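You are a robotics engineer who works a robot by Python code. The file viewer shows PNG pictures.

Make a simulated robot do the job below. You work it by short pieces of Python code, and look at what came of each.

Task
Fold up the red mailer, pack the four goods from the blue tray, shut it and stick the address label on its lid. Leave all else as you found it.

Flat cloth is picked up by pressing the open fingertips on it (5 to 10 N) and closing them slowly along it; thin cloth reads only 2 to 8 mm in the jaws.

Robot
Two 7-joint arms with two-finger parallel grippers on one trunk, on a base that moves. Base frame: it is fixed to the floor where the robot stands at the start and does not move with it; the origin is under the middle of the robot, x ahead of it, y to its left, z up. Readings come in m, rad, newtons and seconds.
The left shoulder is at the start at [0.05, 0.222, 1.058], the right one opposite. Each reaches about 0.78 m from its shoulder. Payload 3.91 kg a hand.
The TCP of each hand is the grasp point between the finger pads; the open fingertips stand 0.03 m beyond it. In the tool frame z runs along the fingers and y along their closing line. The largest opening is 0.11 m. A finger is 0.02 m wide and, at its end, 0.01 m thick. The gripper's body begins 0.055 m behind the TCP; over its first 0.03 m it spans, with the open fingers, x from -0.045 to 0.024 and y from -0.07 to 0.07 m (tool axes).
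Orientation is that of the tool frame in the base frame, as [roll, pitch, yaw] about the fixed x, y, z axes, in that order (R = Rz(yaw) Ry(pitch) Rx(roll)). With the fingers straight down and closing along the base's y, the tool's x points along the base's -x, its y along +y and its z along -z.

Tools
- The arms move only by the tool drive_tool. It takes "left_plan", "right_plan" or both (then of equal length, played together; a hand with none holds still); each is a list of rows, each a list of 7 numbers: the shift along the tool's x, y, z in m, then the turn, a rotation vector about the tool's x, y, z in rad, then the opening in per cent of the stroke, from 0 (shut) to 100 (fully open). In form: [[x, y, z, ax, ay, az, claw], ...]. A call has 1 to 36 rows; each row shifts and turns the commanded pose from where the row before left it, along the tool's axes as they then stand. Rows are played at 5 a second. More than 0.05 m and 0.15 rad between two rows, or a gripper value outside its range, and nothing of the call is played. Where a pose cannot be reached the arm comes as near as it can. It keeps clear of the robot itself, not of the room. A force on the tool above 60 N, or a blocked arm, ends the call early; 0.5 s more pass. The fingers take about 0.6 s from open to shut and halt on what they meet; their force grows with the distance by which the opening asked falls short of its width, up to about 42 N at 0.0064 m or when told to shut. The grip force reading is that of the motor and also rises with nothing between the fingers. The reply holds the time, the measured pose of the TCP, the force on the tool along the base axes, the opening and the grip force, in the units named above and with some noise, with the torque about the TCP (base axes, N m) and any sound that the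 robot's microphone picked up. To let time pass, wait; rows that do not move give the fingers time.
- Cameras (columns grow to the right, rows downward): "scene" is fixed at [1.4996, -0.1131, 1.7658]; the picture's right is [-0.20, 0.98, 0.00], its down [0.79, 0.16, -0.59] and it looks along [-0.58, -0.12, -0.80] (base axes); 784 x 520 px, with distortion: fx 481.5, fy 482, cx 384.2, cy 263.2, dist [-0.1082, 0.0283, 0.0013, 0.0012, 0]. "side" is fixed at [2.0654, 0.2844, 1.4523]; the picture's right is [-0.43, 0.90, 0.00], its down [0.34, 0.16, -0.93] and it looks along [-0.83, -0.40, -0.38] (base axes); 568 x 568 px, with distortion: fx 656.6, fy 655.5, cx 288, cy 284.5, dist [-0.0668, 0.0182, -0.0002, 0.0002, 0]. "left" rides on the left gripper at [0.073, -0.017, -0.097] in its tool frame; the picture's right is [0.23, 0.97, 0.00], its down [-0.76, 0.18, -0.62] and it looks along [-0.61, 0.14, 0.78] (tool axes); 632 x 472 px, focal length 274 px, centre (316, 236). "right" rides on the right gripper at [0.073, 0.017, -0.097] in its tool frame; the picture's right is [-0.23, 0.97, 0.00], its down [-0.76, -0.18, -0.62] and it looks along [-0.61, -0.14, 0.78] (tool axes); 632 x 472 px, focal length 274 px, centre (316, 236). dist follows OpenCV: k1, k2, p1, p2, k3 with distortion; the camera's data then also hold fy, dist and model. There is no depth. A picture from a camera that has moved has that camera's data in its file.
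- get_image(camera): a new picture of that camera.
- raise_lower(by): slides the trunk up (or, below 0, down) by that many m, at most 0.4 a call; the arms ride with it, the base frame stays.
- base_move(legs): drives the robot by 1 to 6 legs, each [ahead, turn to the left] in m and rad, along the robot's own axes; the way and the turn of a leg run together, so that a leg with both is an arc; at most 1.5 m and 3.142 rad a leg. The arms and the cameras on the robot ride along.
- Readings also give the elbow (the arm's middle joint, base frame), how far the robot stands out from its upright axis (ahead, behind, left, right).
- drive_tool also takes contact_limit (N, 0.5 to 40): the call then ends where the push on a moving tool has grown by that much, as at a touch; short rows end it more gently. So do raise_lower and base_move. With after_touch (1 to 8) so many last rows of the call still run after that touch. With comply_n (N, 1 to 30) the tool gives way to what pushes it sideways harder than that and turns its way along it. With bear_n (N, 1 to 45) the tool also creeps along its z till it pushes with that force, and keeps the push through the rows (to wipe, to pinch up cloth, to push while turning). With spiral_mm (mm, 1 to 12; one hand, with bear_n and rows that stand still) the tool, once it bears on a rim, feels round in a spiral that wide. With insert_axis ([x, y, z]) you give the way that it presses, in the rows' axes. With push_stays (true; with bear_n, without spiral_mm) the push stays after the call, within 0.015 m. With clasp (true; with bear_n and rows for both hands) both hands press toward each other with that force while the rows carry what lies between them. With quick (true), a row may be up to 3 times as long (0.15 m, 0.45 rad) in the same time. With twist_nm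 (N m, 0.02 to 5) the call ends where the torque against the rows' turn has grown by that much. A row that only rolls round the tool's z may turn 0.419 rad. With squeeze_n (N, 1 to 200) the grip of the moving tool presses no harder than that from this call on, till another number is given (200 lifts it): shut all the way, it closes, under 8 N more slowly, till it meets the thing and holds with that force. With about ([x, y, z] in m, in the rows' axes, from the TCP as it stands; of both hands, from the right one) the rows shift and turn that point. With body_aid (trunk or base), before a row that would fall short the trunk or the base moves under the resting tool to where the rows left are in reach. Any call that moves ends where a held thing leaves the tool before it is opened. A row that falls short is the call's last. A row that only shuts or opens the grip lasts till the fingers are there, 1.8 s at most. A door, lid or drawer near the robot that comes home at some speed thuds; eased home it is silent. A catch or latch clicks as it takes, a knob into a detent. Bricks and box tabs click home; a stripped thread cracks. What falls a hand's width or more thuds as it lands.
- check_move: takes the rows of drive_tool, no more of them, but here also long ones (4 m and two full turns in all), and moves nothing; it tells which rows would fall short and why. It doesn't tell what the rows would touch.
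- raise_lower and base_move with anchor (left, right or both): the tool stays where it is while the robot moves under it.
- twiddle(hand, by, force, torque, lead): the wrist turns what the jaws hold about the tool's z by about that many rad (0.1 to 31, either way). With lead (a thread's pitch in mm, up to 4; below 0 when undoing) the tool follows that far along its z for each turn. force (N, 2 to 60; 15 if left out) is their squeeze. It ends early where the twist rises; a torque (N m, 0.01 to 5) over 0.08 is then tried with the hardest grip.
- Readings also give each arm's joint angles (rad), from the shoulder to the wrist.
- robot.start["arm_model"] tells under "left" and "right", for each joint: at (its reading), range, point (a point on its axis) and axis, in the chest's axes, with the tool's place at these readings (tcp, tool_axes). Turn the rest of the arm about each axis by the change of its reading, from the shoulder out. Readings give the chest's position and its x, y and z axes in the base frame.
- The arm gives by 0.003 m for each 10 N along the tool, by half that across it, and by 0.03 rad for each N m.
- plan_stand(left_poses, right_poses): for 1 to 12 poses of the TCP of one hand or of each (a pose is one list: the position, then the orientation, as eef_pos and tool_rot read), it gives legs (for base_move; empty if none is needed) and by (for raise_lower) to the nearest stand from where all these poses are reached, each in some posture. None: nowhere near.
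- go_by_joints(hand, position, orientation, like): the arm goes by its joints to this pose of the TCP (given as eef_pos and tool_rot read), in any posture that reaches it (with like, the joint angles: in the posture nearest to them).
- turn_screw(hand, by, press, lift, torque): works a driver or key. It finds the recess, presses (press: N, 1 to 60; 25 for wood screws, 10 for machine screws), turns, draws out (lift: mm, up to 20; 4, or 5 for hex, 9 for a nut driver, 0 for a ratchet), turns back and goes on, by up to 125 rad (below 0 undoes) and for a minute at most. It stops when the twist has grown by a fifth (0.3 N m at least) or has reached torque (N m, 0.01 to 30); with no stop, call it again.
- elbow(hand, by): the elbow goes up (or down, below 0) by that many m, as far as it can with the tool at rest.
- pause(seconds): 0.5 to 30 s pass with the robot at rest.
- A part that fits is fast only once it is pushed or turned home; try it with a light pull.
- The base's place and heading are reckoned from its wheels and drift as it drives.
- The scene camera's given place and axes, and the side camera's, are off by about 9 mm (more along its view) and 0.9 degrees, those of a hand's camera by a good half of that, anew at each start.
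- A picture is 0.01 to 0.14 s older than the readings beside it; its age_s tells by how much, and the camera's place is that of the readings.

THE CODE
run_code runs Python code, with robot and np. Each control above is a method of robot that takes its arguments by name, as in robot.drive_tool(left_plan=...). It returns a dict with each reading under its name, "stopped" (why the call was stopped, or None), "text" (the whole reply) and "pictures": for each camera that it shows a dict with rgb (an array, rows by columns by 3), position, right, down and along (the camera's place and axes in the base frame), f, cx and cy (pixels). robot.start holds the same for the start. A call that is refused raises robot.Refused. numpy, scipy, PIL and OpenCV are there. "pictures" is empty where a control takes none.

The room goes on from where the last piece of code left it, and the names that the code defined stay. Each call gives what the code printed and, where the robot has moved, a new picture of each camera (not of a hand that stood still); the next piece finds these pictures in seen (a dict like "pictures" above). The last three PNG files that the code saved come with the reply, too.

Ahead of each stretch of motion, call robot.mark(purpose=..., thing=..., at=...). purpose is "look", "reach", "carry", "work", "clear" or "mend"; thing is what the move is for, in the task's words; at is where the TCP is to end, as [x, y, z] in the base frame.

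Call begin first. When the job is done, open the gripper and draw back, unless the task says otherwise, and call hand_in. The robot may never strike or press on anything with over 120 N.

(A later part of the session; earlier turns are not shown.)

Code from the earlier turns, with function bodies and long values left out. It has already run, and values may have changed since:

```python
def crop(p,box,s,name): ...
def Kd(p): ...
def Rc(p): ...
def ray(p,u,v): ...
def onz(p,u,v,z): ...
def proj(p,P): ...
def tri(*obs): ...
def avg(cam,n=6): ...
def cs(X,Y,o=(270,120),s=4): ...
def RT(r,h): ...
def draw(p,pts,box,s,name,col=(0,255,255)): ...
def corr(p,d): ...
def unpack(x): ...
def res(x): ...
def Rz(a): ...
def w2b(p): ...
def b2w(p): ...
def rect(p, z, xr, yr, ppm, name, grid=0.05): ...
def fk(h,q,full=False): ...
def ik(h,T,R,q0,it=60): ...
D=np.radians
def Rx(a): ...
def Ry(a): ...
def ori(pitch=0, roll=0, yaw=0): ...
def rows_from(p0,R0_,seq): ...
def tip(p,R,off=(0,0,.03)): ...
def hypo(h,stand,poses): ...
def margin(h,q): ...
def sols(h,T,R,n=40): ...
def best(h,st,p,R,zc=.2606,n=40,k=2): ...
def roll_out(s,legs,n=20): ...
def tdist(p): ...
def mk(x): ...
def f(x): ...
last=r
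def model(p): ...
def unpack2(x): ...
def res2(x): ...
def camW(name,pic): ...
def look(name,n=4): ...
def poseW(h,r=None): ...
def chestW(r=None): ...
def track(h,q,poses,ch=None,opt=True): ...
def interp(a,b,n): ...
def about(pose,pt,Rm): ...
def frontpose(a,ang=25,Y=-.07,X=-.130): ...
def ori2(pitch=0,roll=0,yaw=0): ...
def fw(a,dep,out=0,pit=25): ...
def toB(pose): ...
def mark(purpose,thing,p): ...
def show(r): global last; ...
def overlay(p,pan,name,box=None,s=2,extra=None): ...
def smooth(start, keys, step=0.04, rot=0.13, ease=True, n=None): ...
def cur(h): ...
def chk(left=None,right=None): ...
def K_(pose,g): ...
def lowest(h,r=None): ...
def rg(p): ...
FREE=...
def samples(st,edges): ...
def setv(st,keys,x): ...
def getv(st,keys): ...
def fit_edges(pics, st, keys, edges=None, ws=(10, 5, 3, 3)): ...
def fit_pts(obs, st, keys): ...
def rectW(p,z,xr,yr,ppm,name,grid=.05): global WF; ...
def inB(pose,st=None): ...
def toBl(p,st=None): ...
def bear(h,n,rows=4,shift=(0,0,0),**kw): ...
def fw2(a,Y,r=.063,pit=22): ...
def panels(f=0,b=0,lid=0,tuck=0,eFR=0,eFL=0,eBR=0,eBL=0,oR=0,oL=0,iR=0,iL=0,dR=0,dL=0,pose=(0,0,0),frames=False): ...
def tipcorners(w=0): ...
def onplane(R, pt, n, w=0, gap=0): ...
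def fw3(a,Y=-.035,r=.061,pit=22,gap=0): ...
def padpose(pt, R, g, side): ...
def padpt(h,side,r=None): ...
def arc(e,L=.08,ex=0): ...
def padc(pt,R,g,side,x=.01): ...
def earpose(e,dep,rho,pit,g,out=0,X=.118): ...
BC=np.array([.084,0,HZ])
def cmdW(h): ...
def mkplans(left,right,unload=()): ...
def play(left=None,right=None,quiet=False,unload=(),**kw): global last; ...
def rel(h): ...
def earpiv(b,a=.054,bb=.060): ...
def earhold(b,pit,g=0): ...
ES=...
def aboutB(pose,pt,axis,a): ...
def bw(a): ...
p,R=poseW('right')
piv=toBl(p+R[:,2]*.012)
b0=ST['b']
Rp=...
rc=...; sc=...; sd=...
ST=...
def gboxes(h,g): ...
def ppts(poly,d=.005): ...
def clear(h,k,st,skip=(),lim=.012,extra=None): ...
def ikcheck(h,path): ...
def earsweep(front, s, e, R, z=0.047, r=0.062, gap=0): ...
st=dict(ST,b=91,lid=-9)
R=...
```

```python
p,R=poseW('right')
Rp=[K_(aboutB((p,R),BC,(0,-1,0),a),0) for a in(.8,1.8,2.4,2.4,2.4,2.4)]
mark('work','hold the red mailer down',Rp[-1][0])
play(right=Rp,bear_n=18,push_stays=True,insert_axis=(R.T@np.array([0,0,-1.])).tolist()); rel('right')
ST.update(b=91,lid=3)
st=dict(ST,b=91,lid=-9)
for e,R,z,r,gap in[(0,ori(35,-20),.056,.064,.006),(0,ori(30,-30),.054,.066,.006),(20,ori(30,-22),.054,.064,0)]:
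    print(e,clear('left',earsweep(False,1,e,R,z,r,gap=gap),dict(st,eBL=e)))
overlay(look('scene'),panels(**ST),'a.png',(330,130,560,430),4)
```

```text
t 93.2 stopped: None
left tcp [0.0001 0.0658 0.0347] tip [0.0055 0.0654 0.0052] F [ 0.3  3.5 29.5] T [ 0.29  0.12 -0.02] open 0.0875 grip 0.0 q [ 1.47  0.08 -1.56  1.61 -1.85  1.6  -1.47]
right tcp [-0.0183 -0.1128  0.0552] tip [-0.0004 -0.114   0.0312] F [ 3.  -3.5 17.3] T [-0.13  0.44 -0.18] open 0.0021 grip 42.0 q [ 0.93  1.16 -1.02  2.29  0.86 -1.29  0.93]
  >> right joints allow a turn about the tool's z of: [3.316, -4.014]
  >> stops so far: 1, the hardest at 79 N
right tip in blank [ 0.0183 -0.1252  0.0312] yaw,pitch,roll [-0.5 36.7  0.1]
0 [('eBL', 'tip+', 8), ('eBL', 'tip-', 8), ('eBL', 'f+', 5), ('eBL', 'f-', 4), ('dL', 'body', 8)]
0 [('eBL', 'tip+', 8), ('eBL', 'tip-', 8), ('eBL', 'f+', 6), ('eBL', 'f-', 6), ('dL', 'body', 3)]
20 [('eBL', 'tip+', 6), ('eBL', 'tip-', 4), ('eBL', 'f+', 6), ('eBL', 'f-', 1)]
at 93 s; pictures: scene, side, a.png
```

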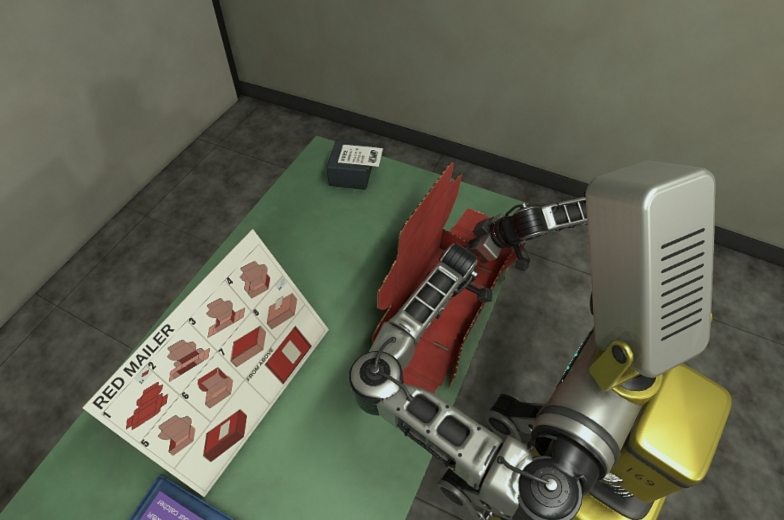

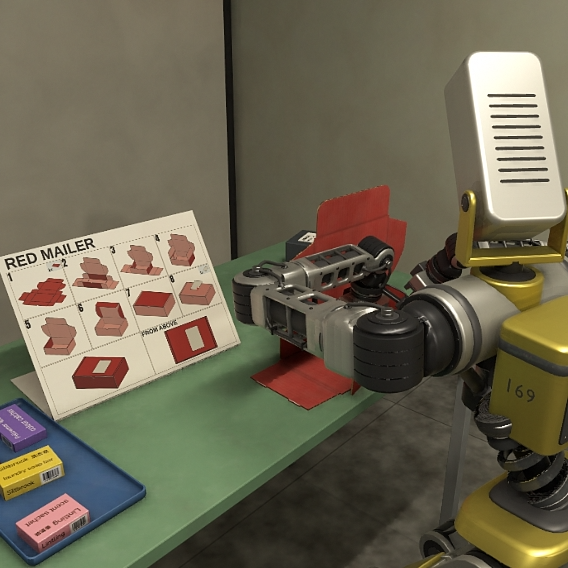

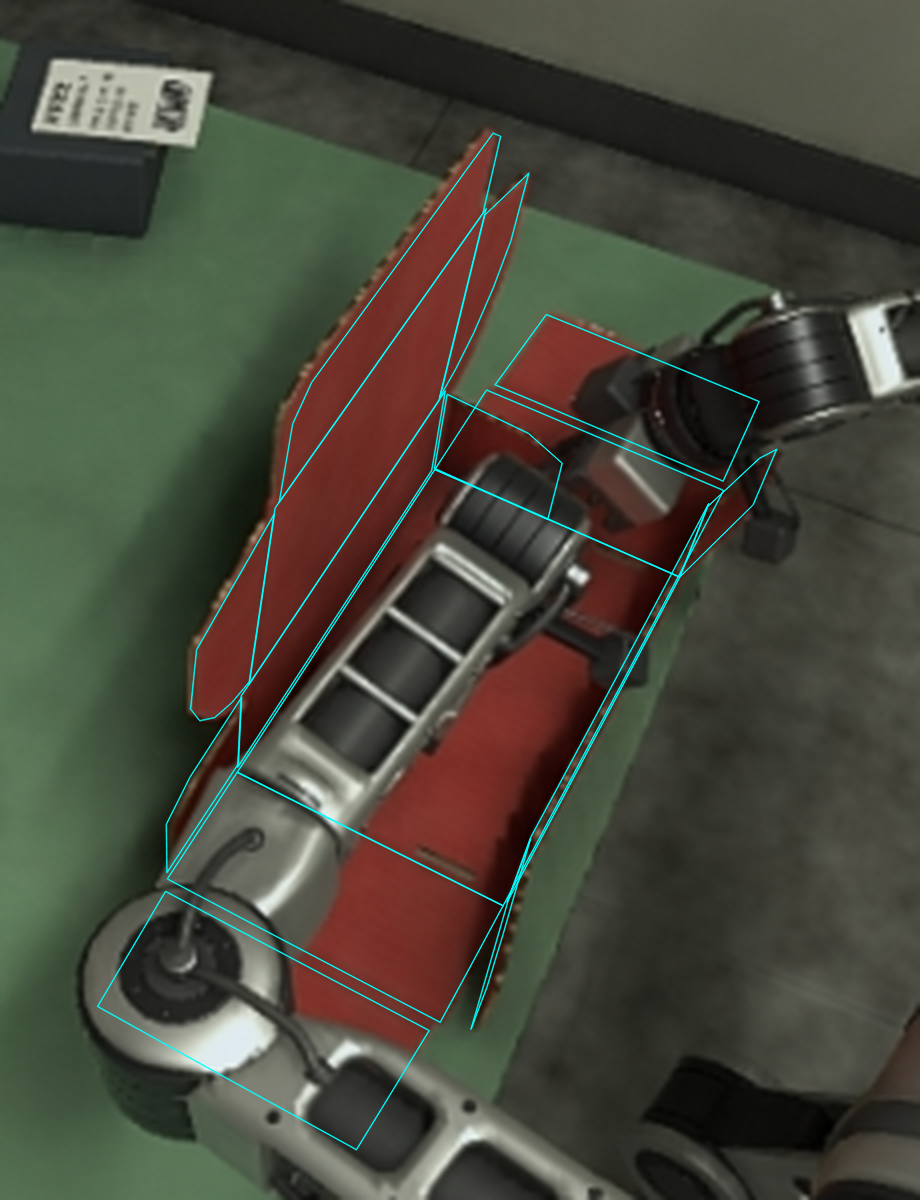

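```python
def T_(p,R,g=0): return K_(inB(tip(p,R)),g)
A=smooth(cur('left'),[T_((.016,.056,.04),ori(12,0),60),T_((.04,.055,.14),ori(28,0),0),T_((.068,.055,.185),ori(38,0),0),T_((.10,.055,.19),ori(40,0),0),T_((.135,.055,.183),ori(40,0),0)])
e0=earsweep(False,1,0,ori(35,-20),.056,.064,gap=.006)
B=smooth(A[-1],[T_((.085,.11,.165),ori(38,-6),0),T_((.068,.205,.115),ori(36,-16),0),T_((.085,.236,.072),ori(35,-20),0),K_((e0[0]+[0,.035,0],e0[1]),0),e0])
st=dict(ST,b=91,lid=-8,eBL=0)
for k in A[:-3]: print('A',clear('left',k,dict(st,lid=1),lim=.008))
print('Aend',clear('left',A[-1],dict(st,lid=-28),lim=.008))
for k in B: print('B',clear('left',k,st,lim=.006))
ikcheck('left',A+B); chk(A+B)
```

```text
A []
A []
A []
A []
A []
Aend [('lid', 'tip+', -3), ('lid', 'tip-', -3)]
B [('lid', 'tip+', 0), ('lid', 'tip-', 0), ('lid', 'f+', -4), ('lid', 'f-', -7)]
B [('lid', 'tip+', -2), ('lid', 'tip-', -1)]
B [('lid', 'tip-', 5), ('dL', 'tip+', 4), ('dL', 'tip-', 4)]
B []
B []
B []
B []
B []
B [('eBL', 'f+', 5), ('eBL', 'f-', 4)]
left ik err 0.0002 min margins [0.87 0.45 0.76 0.21 0.62 0.46 1.46] at [ 5  7 13 13 16  0  7]
check: every row is in reach
at 93 s; pictures: scene, side
```

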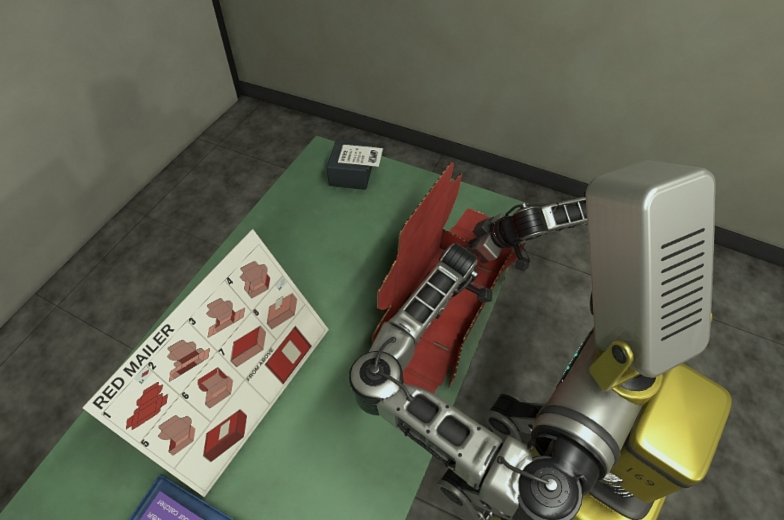

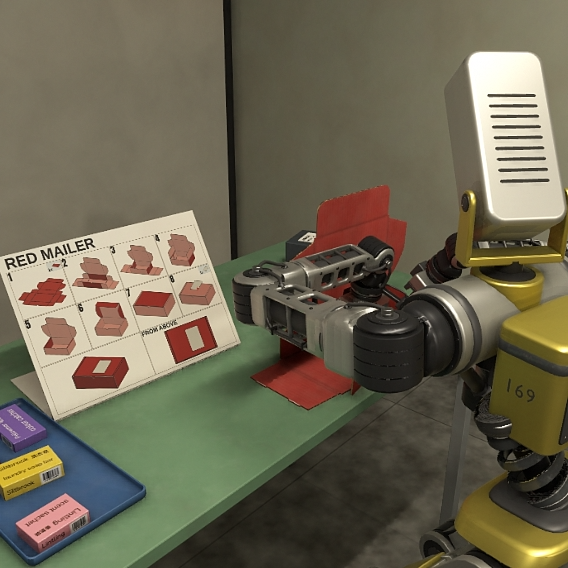

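```python
mark('work','lean the lid of the red mailer back',A[-1][0])
play(A+[A[-1]],unload=('left',))
sc=look('scene');sd=look('side')
ST['lid']=-28; overlay(sc,panels(**ST),'a.png',(300,130,560,430),4)
```

```text
t 95.5 stopped: None
left tcp [0.1082 0.0594 0.199 ] tip [0.1273 0.0585 0.1759] F [-3.1  0.4  0.9] T [0.03 0.05 0.  ] open 0.0002 grip 32.7 q [ 1.82  0.07 -1.55  1.47 -2.02  1.63 -1.62]
right tcp [-0.0198 -0.1127  0.0565] tip [-0.0019 -0.1139  0.0325] F [ 0.9  0.1 18.8] T [-0.17  0.39 -0.3 ] open 0.0021 grip 42.1 q [ 0.93  1.16 -1.02  2.29  0.85 -1.29  0.94]
  >> left joints allow a turn about the tool's z of: [1.396, -4.887]
  >> stops so far: 1, the hardest at 79 N
at 95 s; pictures: scene, left, side, a.png
```

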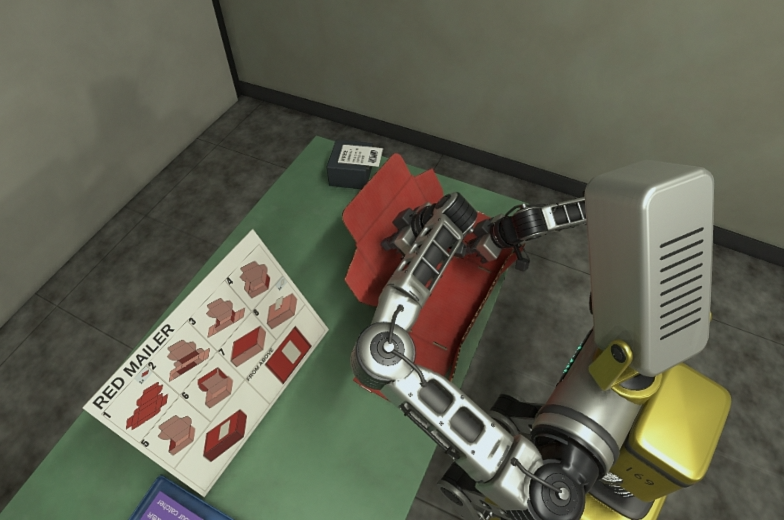

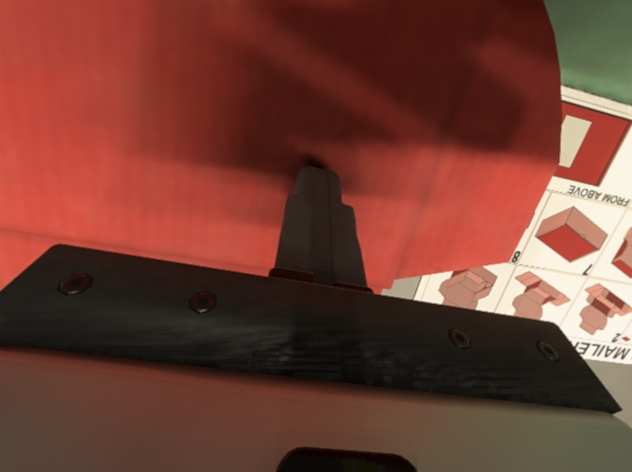

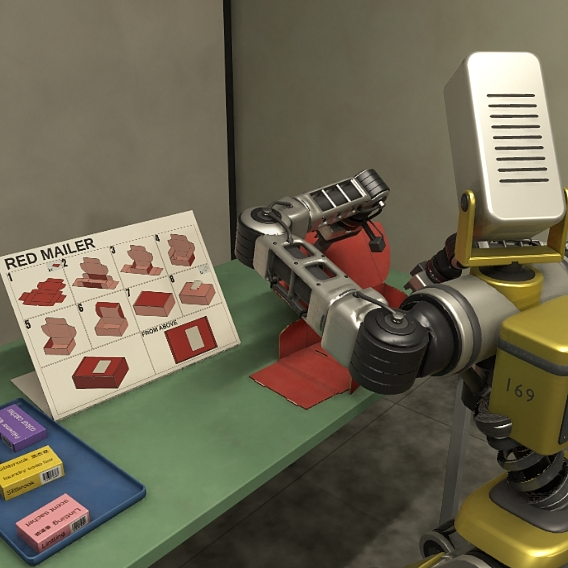

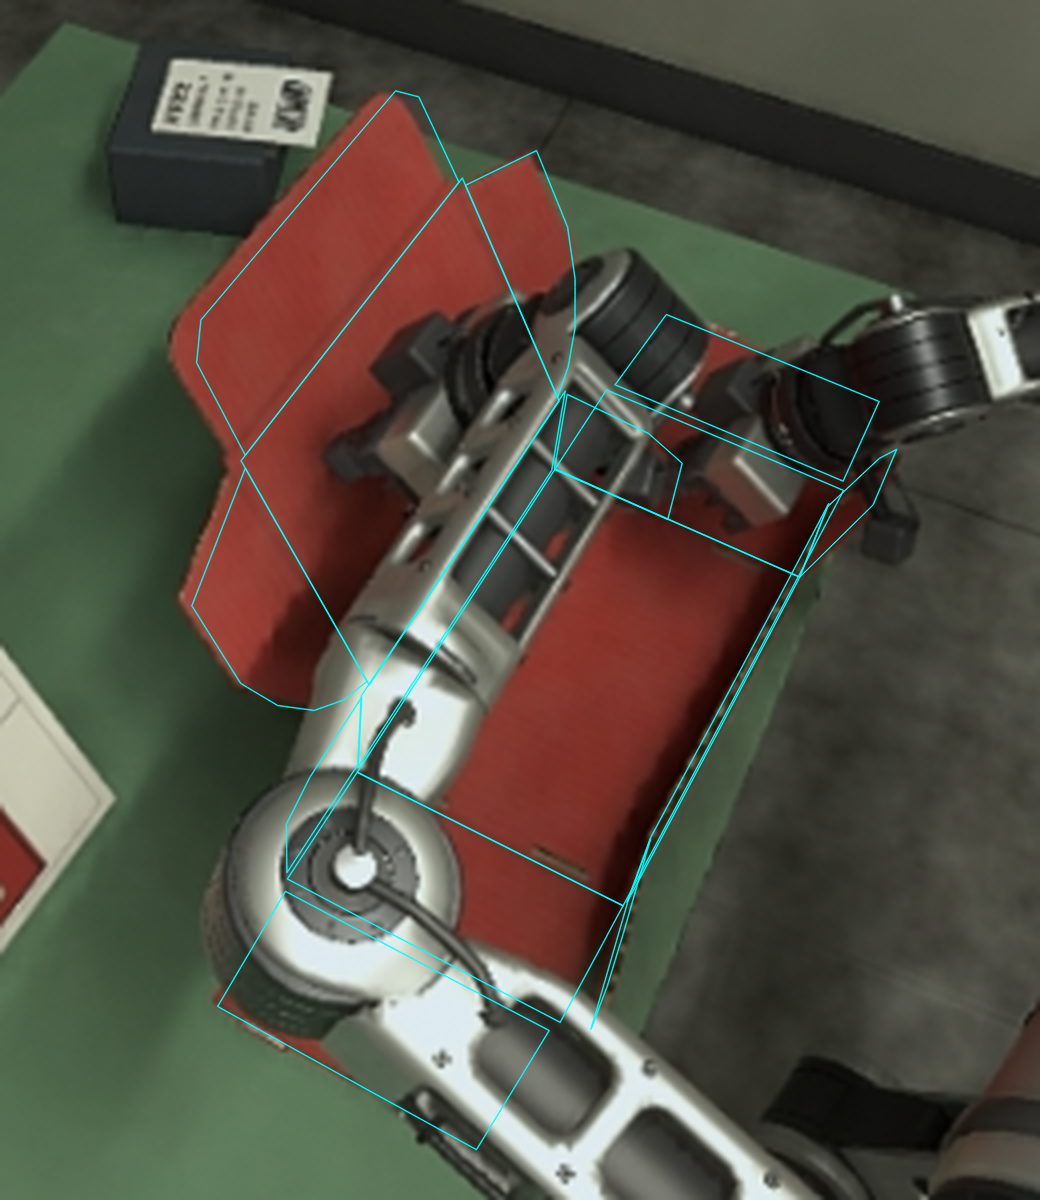

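```python
B=smooth(cur('left'),[T_((.105,.058,.18),ori(40,0),0),T_((.07,.10,.165),ori(38,-6),0),T_((.06,.205,.115),ori(36,-16),0),T_((.083,.24,.074),ori(35,-20),0),K_((e0[0]+[0,.04,0],e0[1]),0)])
mark('reach','left back ear of the red mailer',B[-1][0])
play(B)
sc=look('scene');sd=look('side');lc=look('left')
ST['lid']=-8; ST=fit_edges([sc,sd,lc],ST,['x','y','yaw'],ES); ST=fit_edges([sc,sd,lc],ST,['lid'],{k:FREE[k] for k in('tuck','dL','dR')},ws=(20,10,5,3))
overlay(sc,panels(**ST),'a.png',(300,130,560,430),4); overlay(lc,panels(**ST),'b.png')
```

```text
t 97.6 stopped: None
left tcp [0.0973 0.2428 0.0771] tip [0.1139 0.2333 0.054 ] F [ 0.   0.6 -0.2] T [0.02 0.02 0.  ] open 0.0002 grip 33.0 q [ 1.47  0.9  -1.55  2.17 -2.25  1.19 -1.48]
right tcp [-0.0198 -0.1128  0.0565] tip [-0.0018 -0.1139  0.0325] F [ 2.2 -1.7 18.7] T [-0.14  0.32 -0.27] open 0.0021 grip 41.8 q [ 0.93  1.17 -1.02  2.29  0.85 -1.29  0.94]
  >> left joints allow a turn about the tool's z of: [2.094, -5.411]
  >> stops so far: 1, the hardest at 79 N
fit {'x': -10.58, 'y': 12.63, 'yaw': -4.2} n [26, 16] med 0.14
fit {'lid': -12.08} n [50, 7, 3] med 0.41
at 98 s; pictures: scene, left, side, a.png, b.png
```

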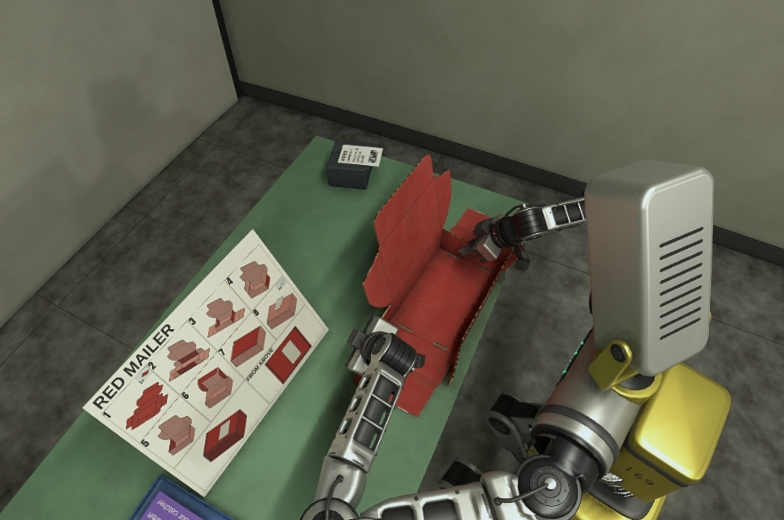

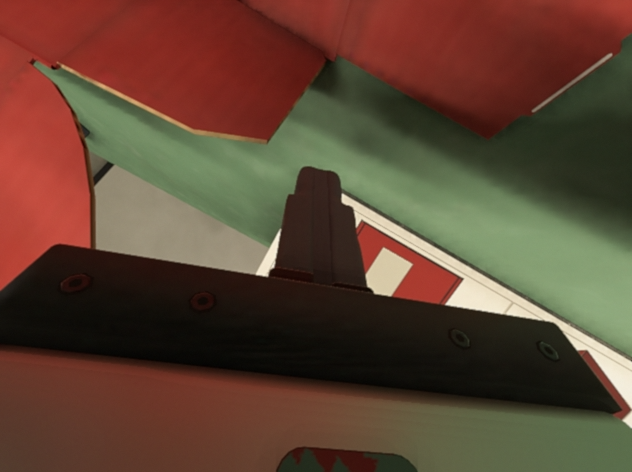

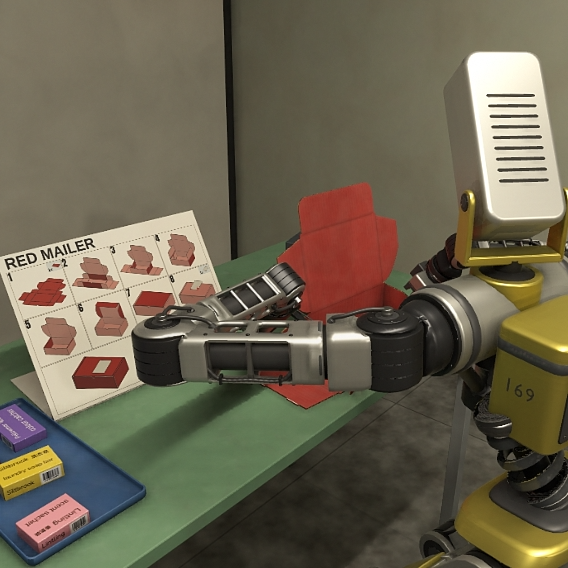

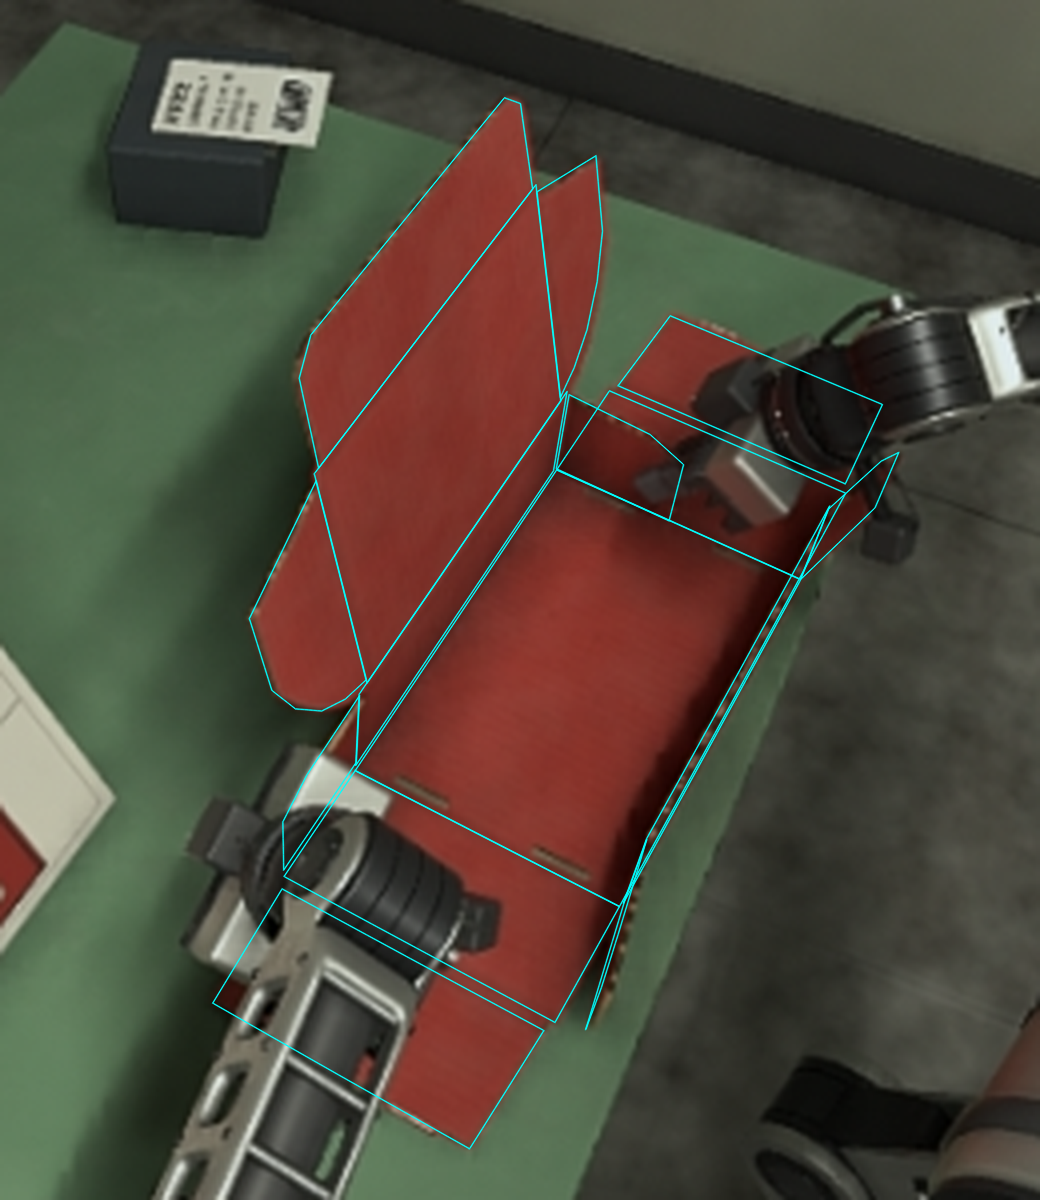

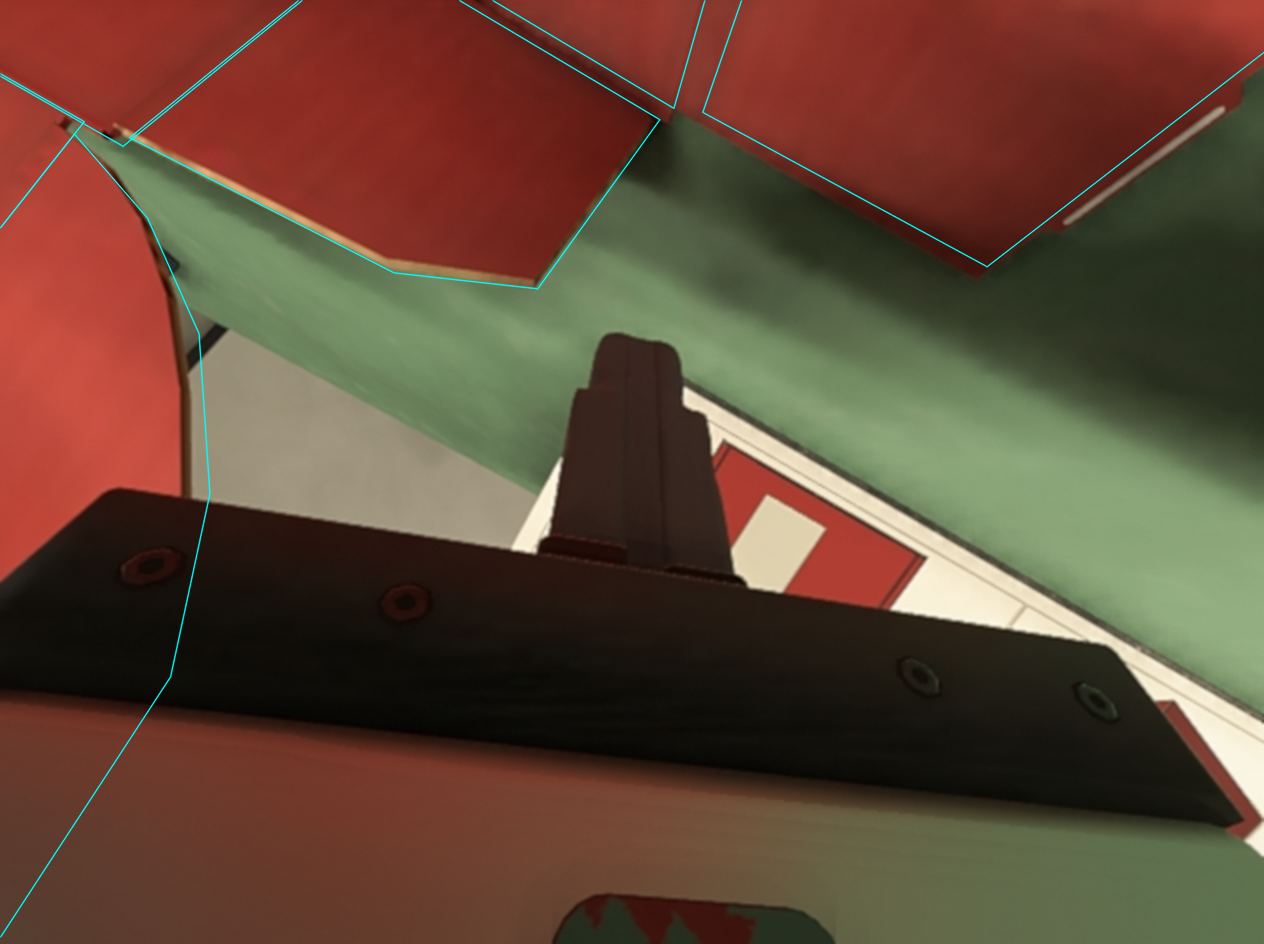

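```python
ST.update(lid=-12,eFL=-15)
def es_b(e,gap=0):
    pit=np.interp(e,[0,30,70,110,160],[35,30,21,17,16]); ro=np.interp(e,[0,30,70,110],[-20,-18,-8,0])
    return earsweep(False,1,e,ori(pit,ro),np.interp(e,[0,60],[.055,.05]),.063,gap=gap)
e0=es_b(0,.006)
A=[K_((e0[0]+[0,.025,0],e0[1]),0),K_((e0[0]+[0,.008,0],e0[1]),0),es_b(2,.002)]+[es_b(e) for e in(12,26,42,60,78,96,114,130,144,153,157)]
for k,e in zip(A,[0,0,2,12,26,42,60,78,96,114,130,144,153,157]):
    c=[x for x in clear('left',k,dict(ST,eBL=e),lim=.006) if x[0]!='eBL' or x[1] not in('tip+','tip-','f+','f-')]
    if c: print(e,c)
ikcheck('left',A)
if chk(A):
    mark('work','fold in the left back ear of the red mailer',A[-1][0]); play(A+[A[-1]]*2)
    sc=look('scene');lc=look('left'); ST=fit_edges([sc,look('side')],ST,['x','y','yaw'],ES)
    overlay(lc,panels(**{**ST,'eBL':157}),'a.png')
```

```text
left ik err 0.0002 min margins [1.18 0.52 0.8  0.34 0.6  0.53 1.52] at [13 13 13  5  1  9 13]
check: every row is in reach
t 101.5 stopped: None
left tcp [0.031  0.0818 0.0793] tip [0.0395 0.0811 0.0506] F [-1.2 -0.4  0.4] T [-0.05  0.03  0.01] open 0.0002 grip 32.6 q [ 1.59  0.15 -1.56  1.64 -1.83  1.6  -1.5 ]
right tcp [-0.0191 -0.114   0.0563] tip [-0.0009 -0.1152  0.0326] F [-0.4 -3.  17.2] T [-0.18 -0.15 -0.16] open 0.0021 grip 41.7 q [ 0.92  1.17 -1.03  2.3   0.83 -1.27  0.95]
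  >> left joints allow a turn about the tool's z of: [1.396, -4.712]
  >> stops so far: 1, the hardest at 79 N
fit {'x': -13.95, 'y': 9.67, 'yaw': -2.61} n [18, 31] med 0.37
at 102 s; pictures: scene, left, side, a.png
```

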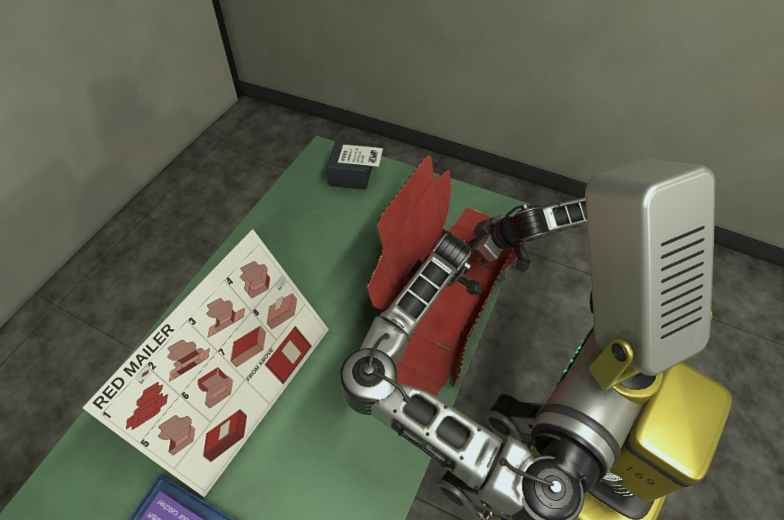

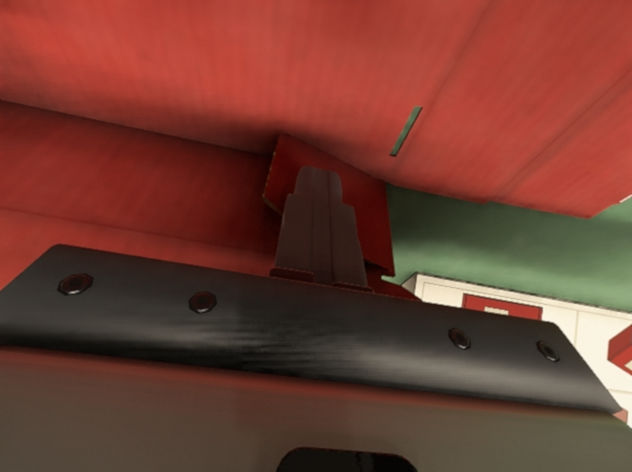

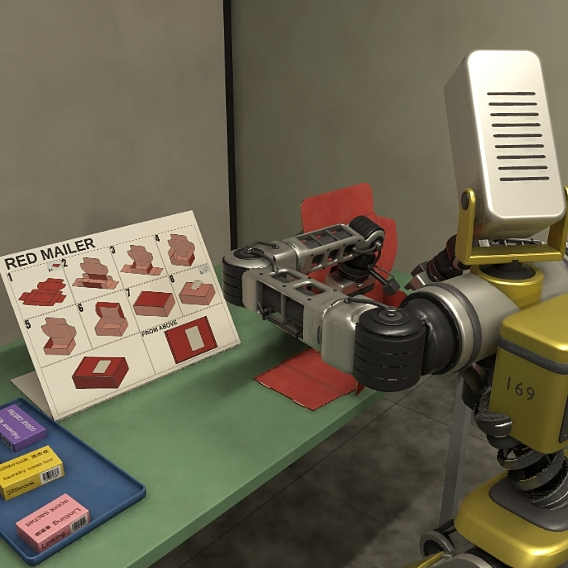

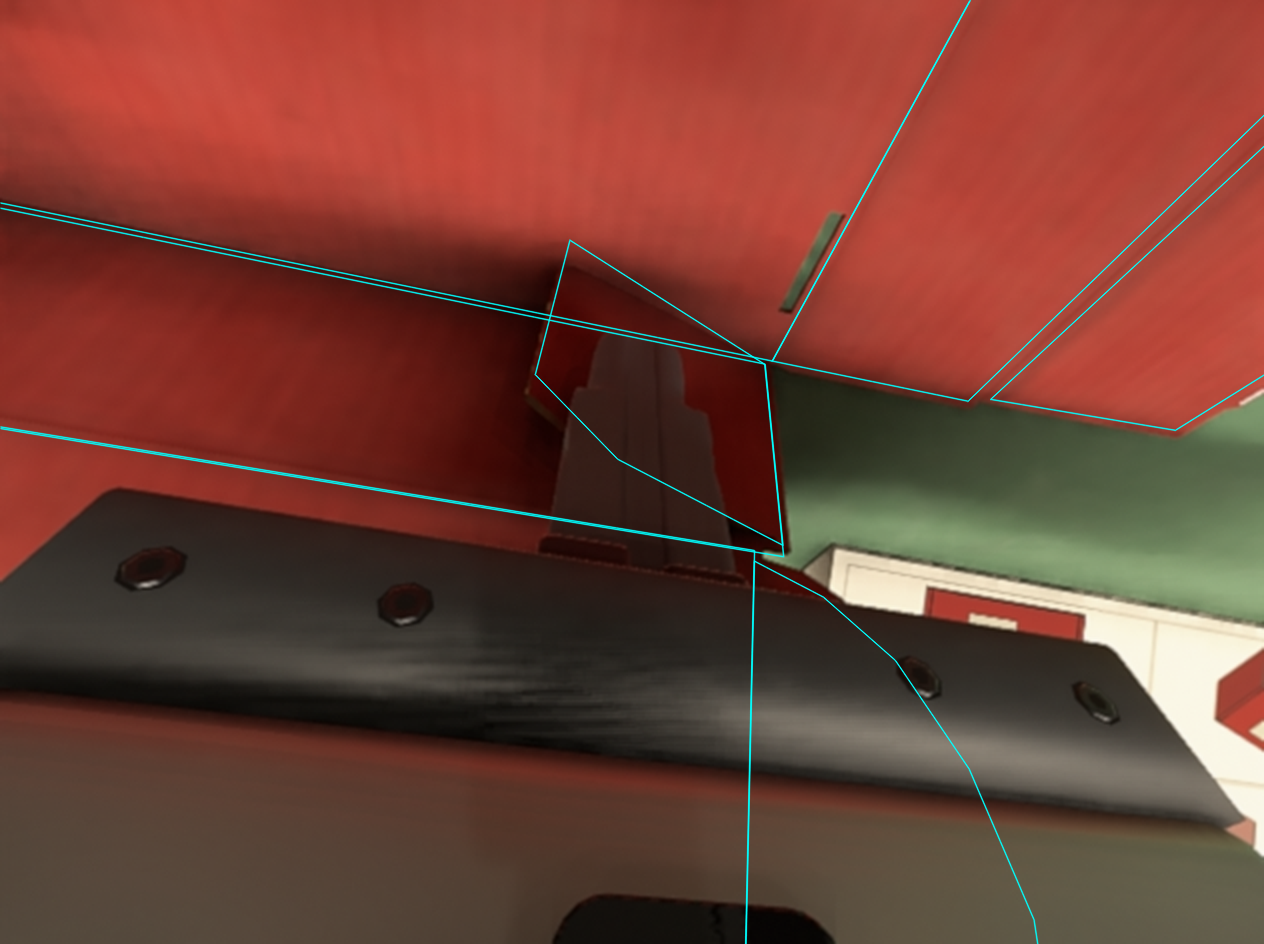

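```python
def es_f(e,gap=0): return earsweep(True,1,e,ori(np.interp(e,[-15,90],[0,4]),0),.048,.062,gap=gap)
A=[earsweep(False,1,e,ori(p,0),.05,.064) for e,p in((150,16),(132,15),(112,13),(94,11),(78,9))]
f0=es_f(-15,.008)
A+=smooth(A[-1],[T_((-.04,.205,.05),ori(4,0)),T_((-.095,.232,.05),ori(1,0)),T_((-.128,.215,.049),ori(0,0)),f0],step=.035)
for k in A[5:]: print(clear('left',k,dict(ST,eBL=78),lim=.008),end=' ')
B=[es_f(e) for e in(-12,0,16,34,52,70,88,106,124,140,152,158)]
ikcheck('left',A+B)
if chk(A+B):
    mark('reach','left front ear of the red mailer',A[-1][0]); play(A)
    sc=look('scene');lc=look('left');sd=look('side'); ST=fit_edges([sc,sd],ST,['x','y','yaw'],ES); ST['eBL']=85
    overlay(lc,panels(**ST),'a.png'); overlay(sc,panels(**ST),'b.png',(330,130,560,430),4)
```

```text
[] [] [] [] [] [] [('eFL', 'tip+', 7)] [('eFL', 'tip+', 7), ('eFL', 'f+', 6)] left ik err 0.0002 min margins [1.13 0.51 0.79 0.1  1.1  0.46 1.52] at [10 24 18 10  0  0  4]
check: every row is in reach
t 104.5 stopped: None
left tcp [-0.1275  0.1923  0.0808] tip [-0.1276  0.1925  0.0508] F [ 0.1 -0.3  0.4] T [ 0.02  0.02 -0.03] open 0.0002 grip 32.9 q [ 1.55  0.4  -1.47  2.28 -1.51  1.66 -1.09]
right tcp [-0.019  -0.114   0.0563] tip [-0.0008 -0.1152  0.0326] F [-2.7 -4.  18.8] T [-0.21 -0.08 -0.23] open 0.0021 grip 42.1 q [ 0.92  1.17 -1.02  2.3   0.84 -1.27  0.94]
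  >> left joints allow a turn about the tool's z of: [1.92, -4.014]
  >> stops so far: 1, the hardest at 79 N
fit {'x': -14.03, 'y': 9.72, 'yaw': -2.57} n [38, 28] med 0.33
at 105 s; pictures: scene, left, side, a.png, b.png
```

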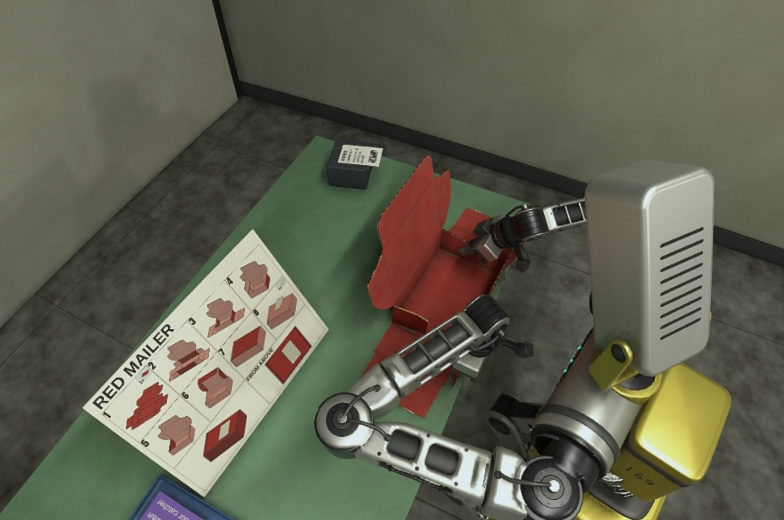

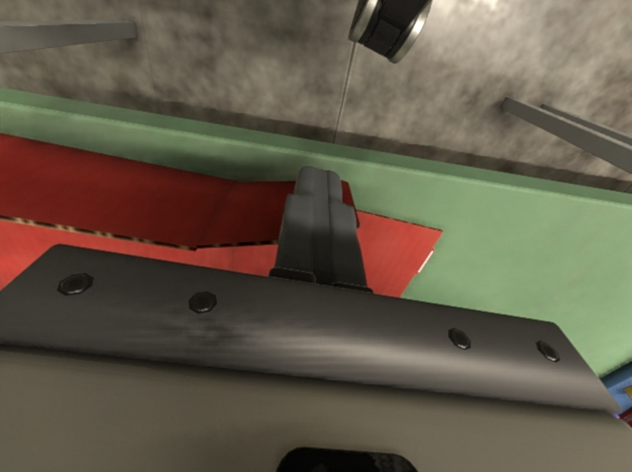

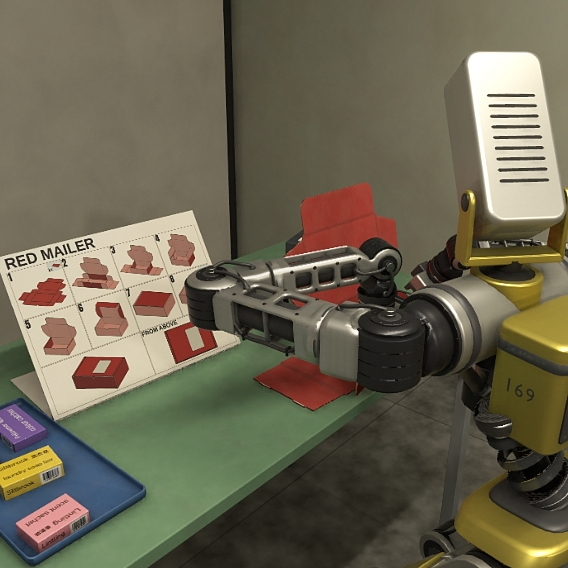

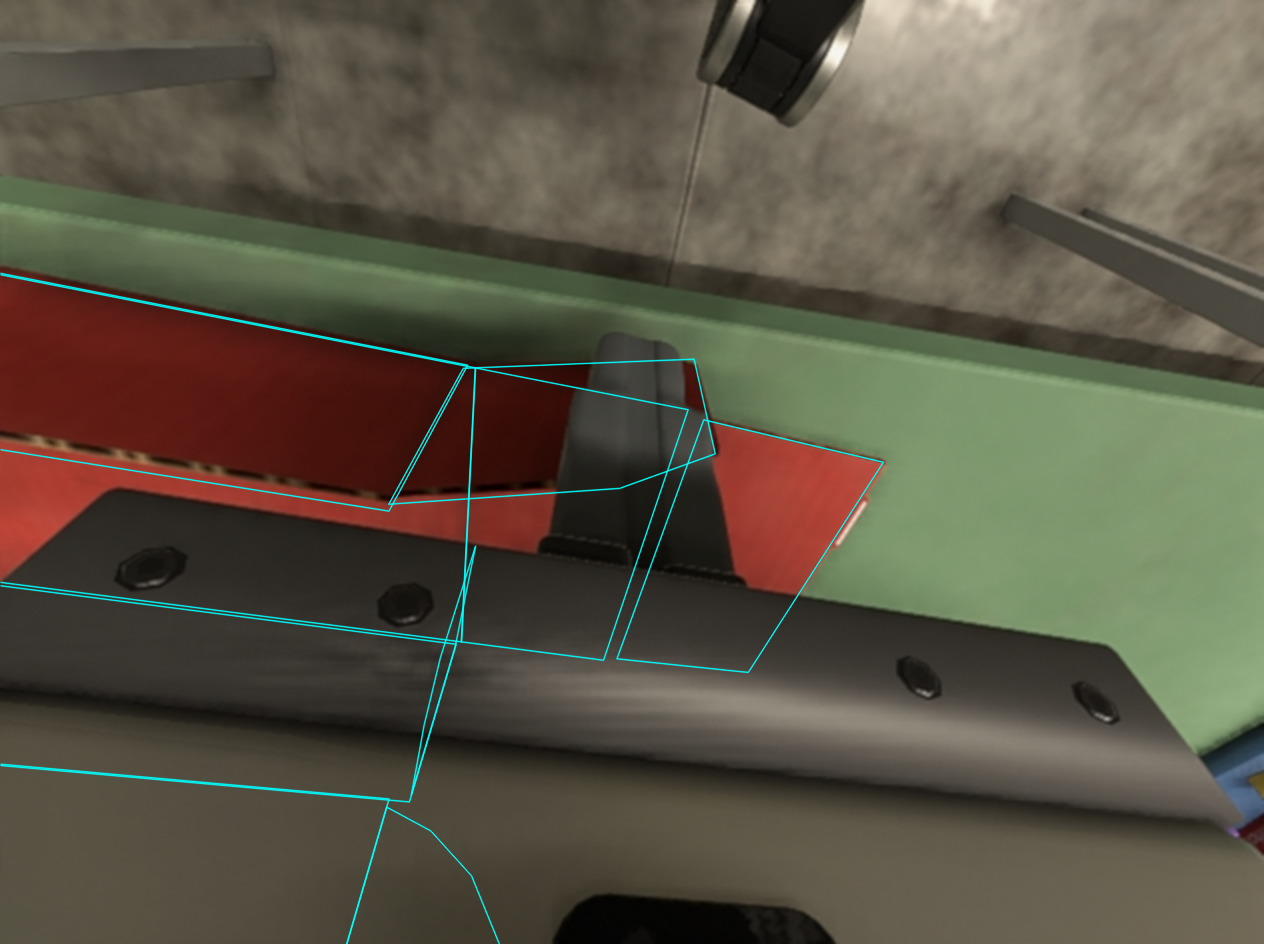

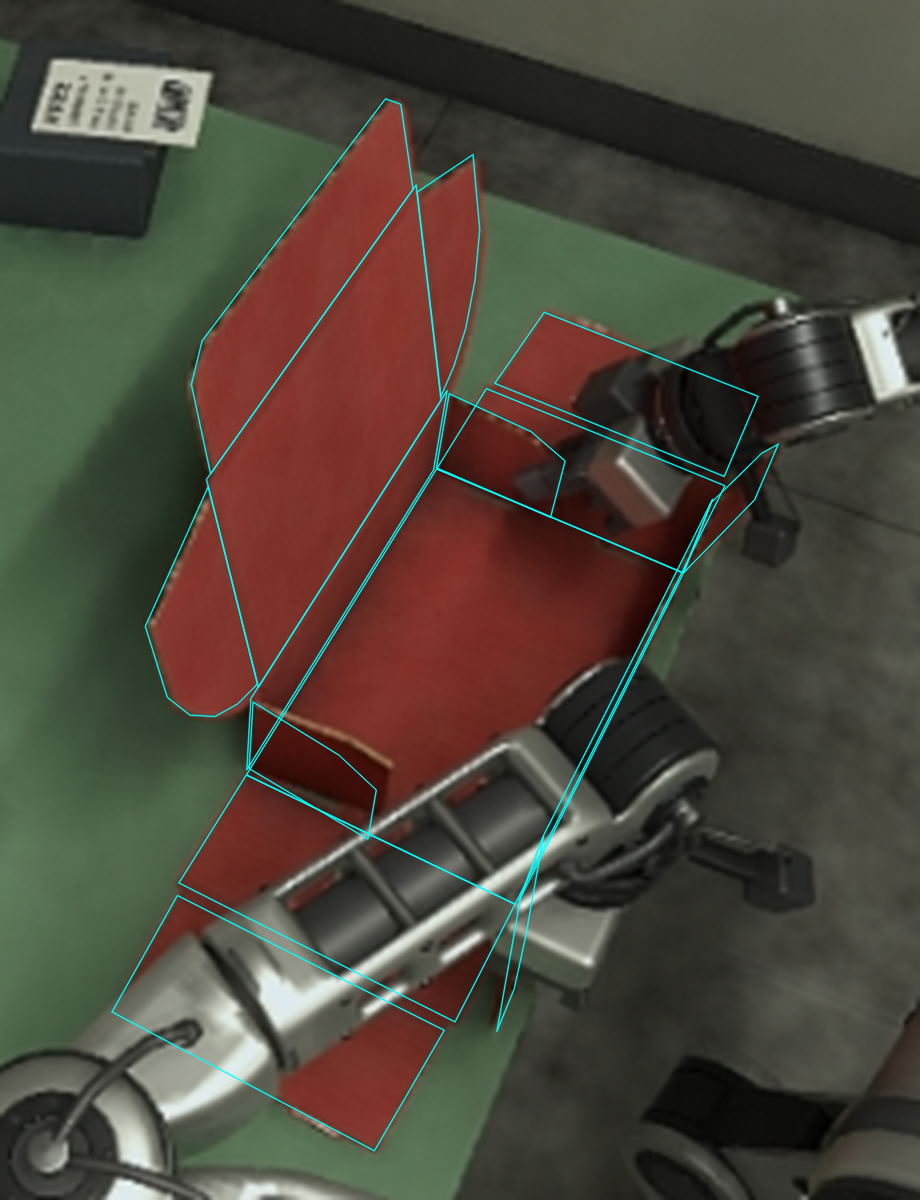

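```python
ST.update(eBL=99,f=86)
B=[es_f(e) for e in(-14,-2,14,32,50,68,86,104,122,137,146,150,150,150)]
C=[es_f(e) for e in(143,127,108,90,74)]
Rs=ori2(0,-2.5)
s1=K_(inB(padpose((0,.2965,.008),Rs,70,1)),70)
C+=smooth(C[-1],[T_((-.012,.20,.045),ori(2,-1),25),K_(inB(padpose((0,.297,.028),Rs,70,1)),70),s1],step=.035)
for k in C[5:]: print(clear('left',k,dict(ST,eFL=80),lim=.008),end=' ')
if chk(B+C):
    mark('work','fold in the left front ear of the red mailer',B[-1][0]); play(B,quiet=True)
    lc=look('left'); overlay(lc,panels(**{**ST,'eFL':150}),'a.png')
    ST=fit_edges([look('scene'),look('side')],ST,['x','y','yaw'],ES)
    s1=K_(inB(padpose((0,.2975,.008),Rs,70,1)),70)
    C=[es_f(e) for e in(143,127,108,90,74)]
    C+=smooth(C[-1],[T_((-.012,.20,.045),ori(2,-1),25),K_(inB(padpose((0,.298,.028),Rs,70,1)),70),s1],step=.035)
    mark('reach','left side flap of the red mailer',C[-1][0]); play(C)
    sc=look('scene');lc=look('left');sd=look('side'); ST=fit_edges([sc,sd,lc],ST,['x','y','yaw'],ES); ST['eFL']=88; print(padpt('left',1))
    overlay(lc,panels(**ST),'b.png'); overlay(sc,panels(**ST),'c.png',(330,130,560,430),4)
```

```text
[] [] [] [] [('table', 'tip+', 8)] check: every row is in reach
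fit {'x': -11.66, 'y': 7.06, 'yaw': -3.43} n [23, 34] med 0.49
t 110.0 stopped: None
left tcp [0.0022 0.2669 0.0418] tip [0.002  0.2658 0.0119] F [ 0.3  0.1 -0.3] T [-0.02 -0.01 -0.01] open 0.0769 grip 0.1 q [ 1.46  0.79 -1.5   2.08 -1.63  1.56 -1.69]
right tcp [-0.0166 -0.1132  0.055 ] tip [ 0.0016 -0.1144  0.0313] F [ 1.  -2.3 18.6] T [-0.17 -0.13 -0.17] open 0.0019 grip 42.1 q [ 0.93  1.17 -1.02  2.3   0.84 -1.27  0.94]
  >> left joints allow a turn about the tool's z of: [1.222, -4.712]
  >> stops so far: 1, the hardest at 79 N
fit {'x': -13.7, 'y': 11.63, 'yaw': -2.47} n [34, 17, 8] med 0.45
[0.0053 0.2931 0.0105]
at 110 s; pictures: scene, left, side, a.png, b.png, c.png
```

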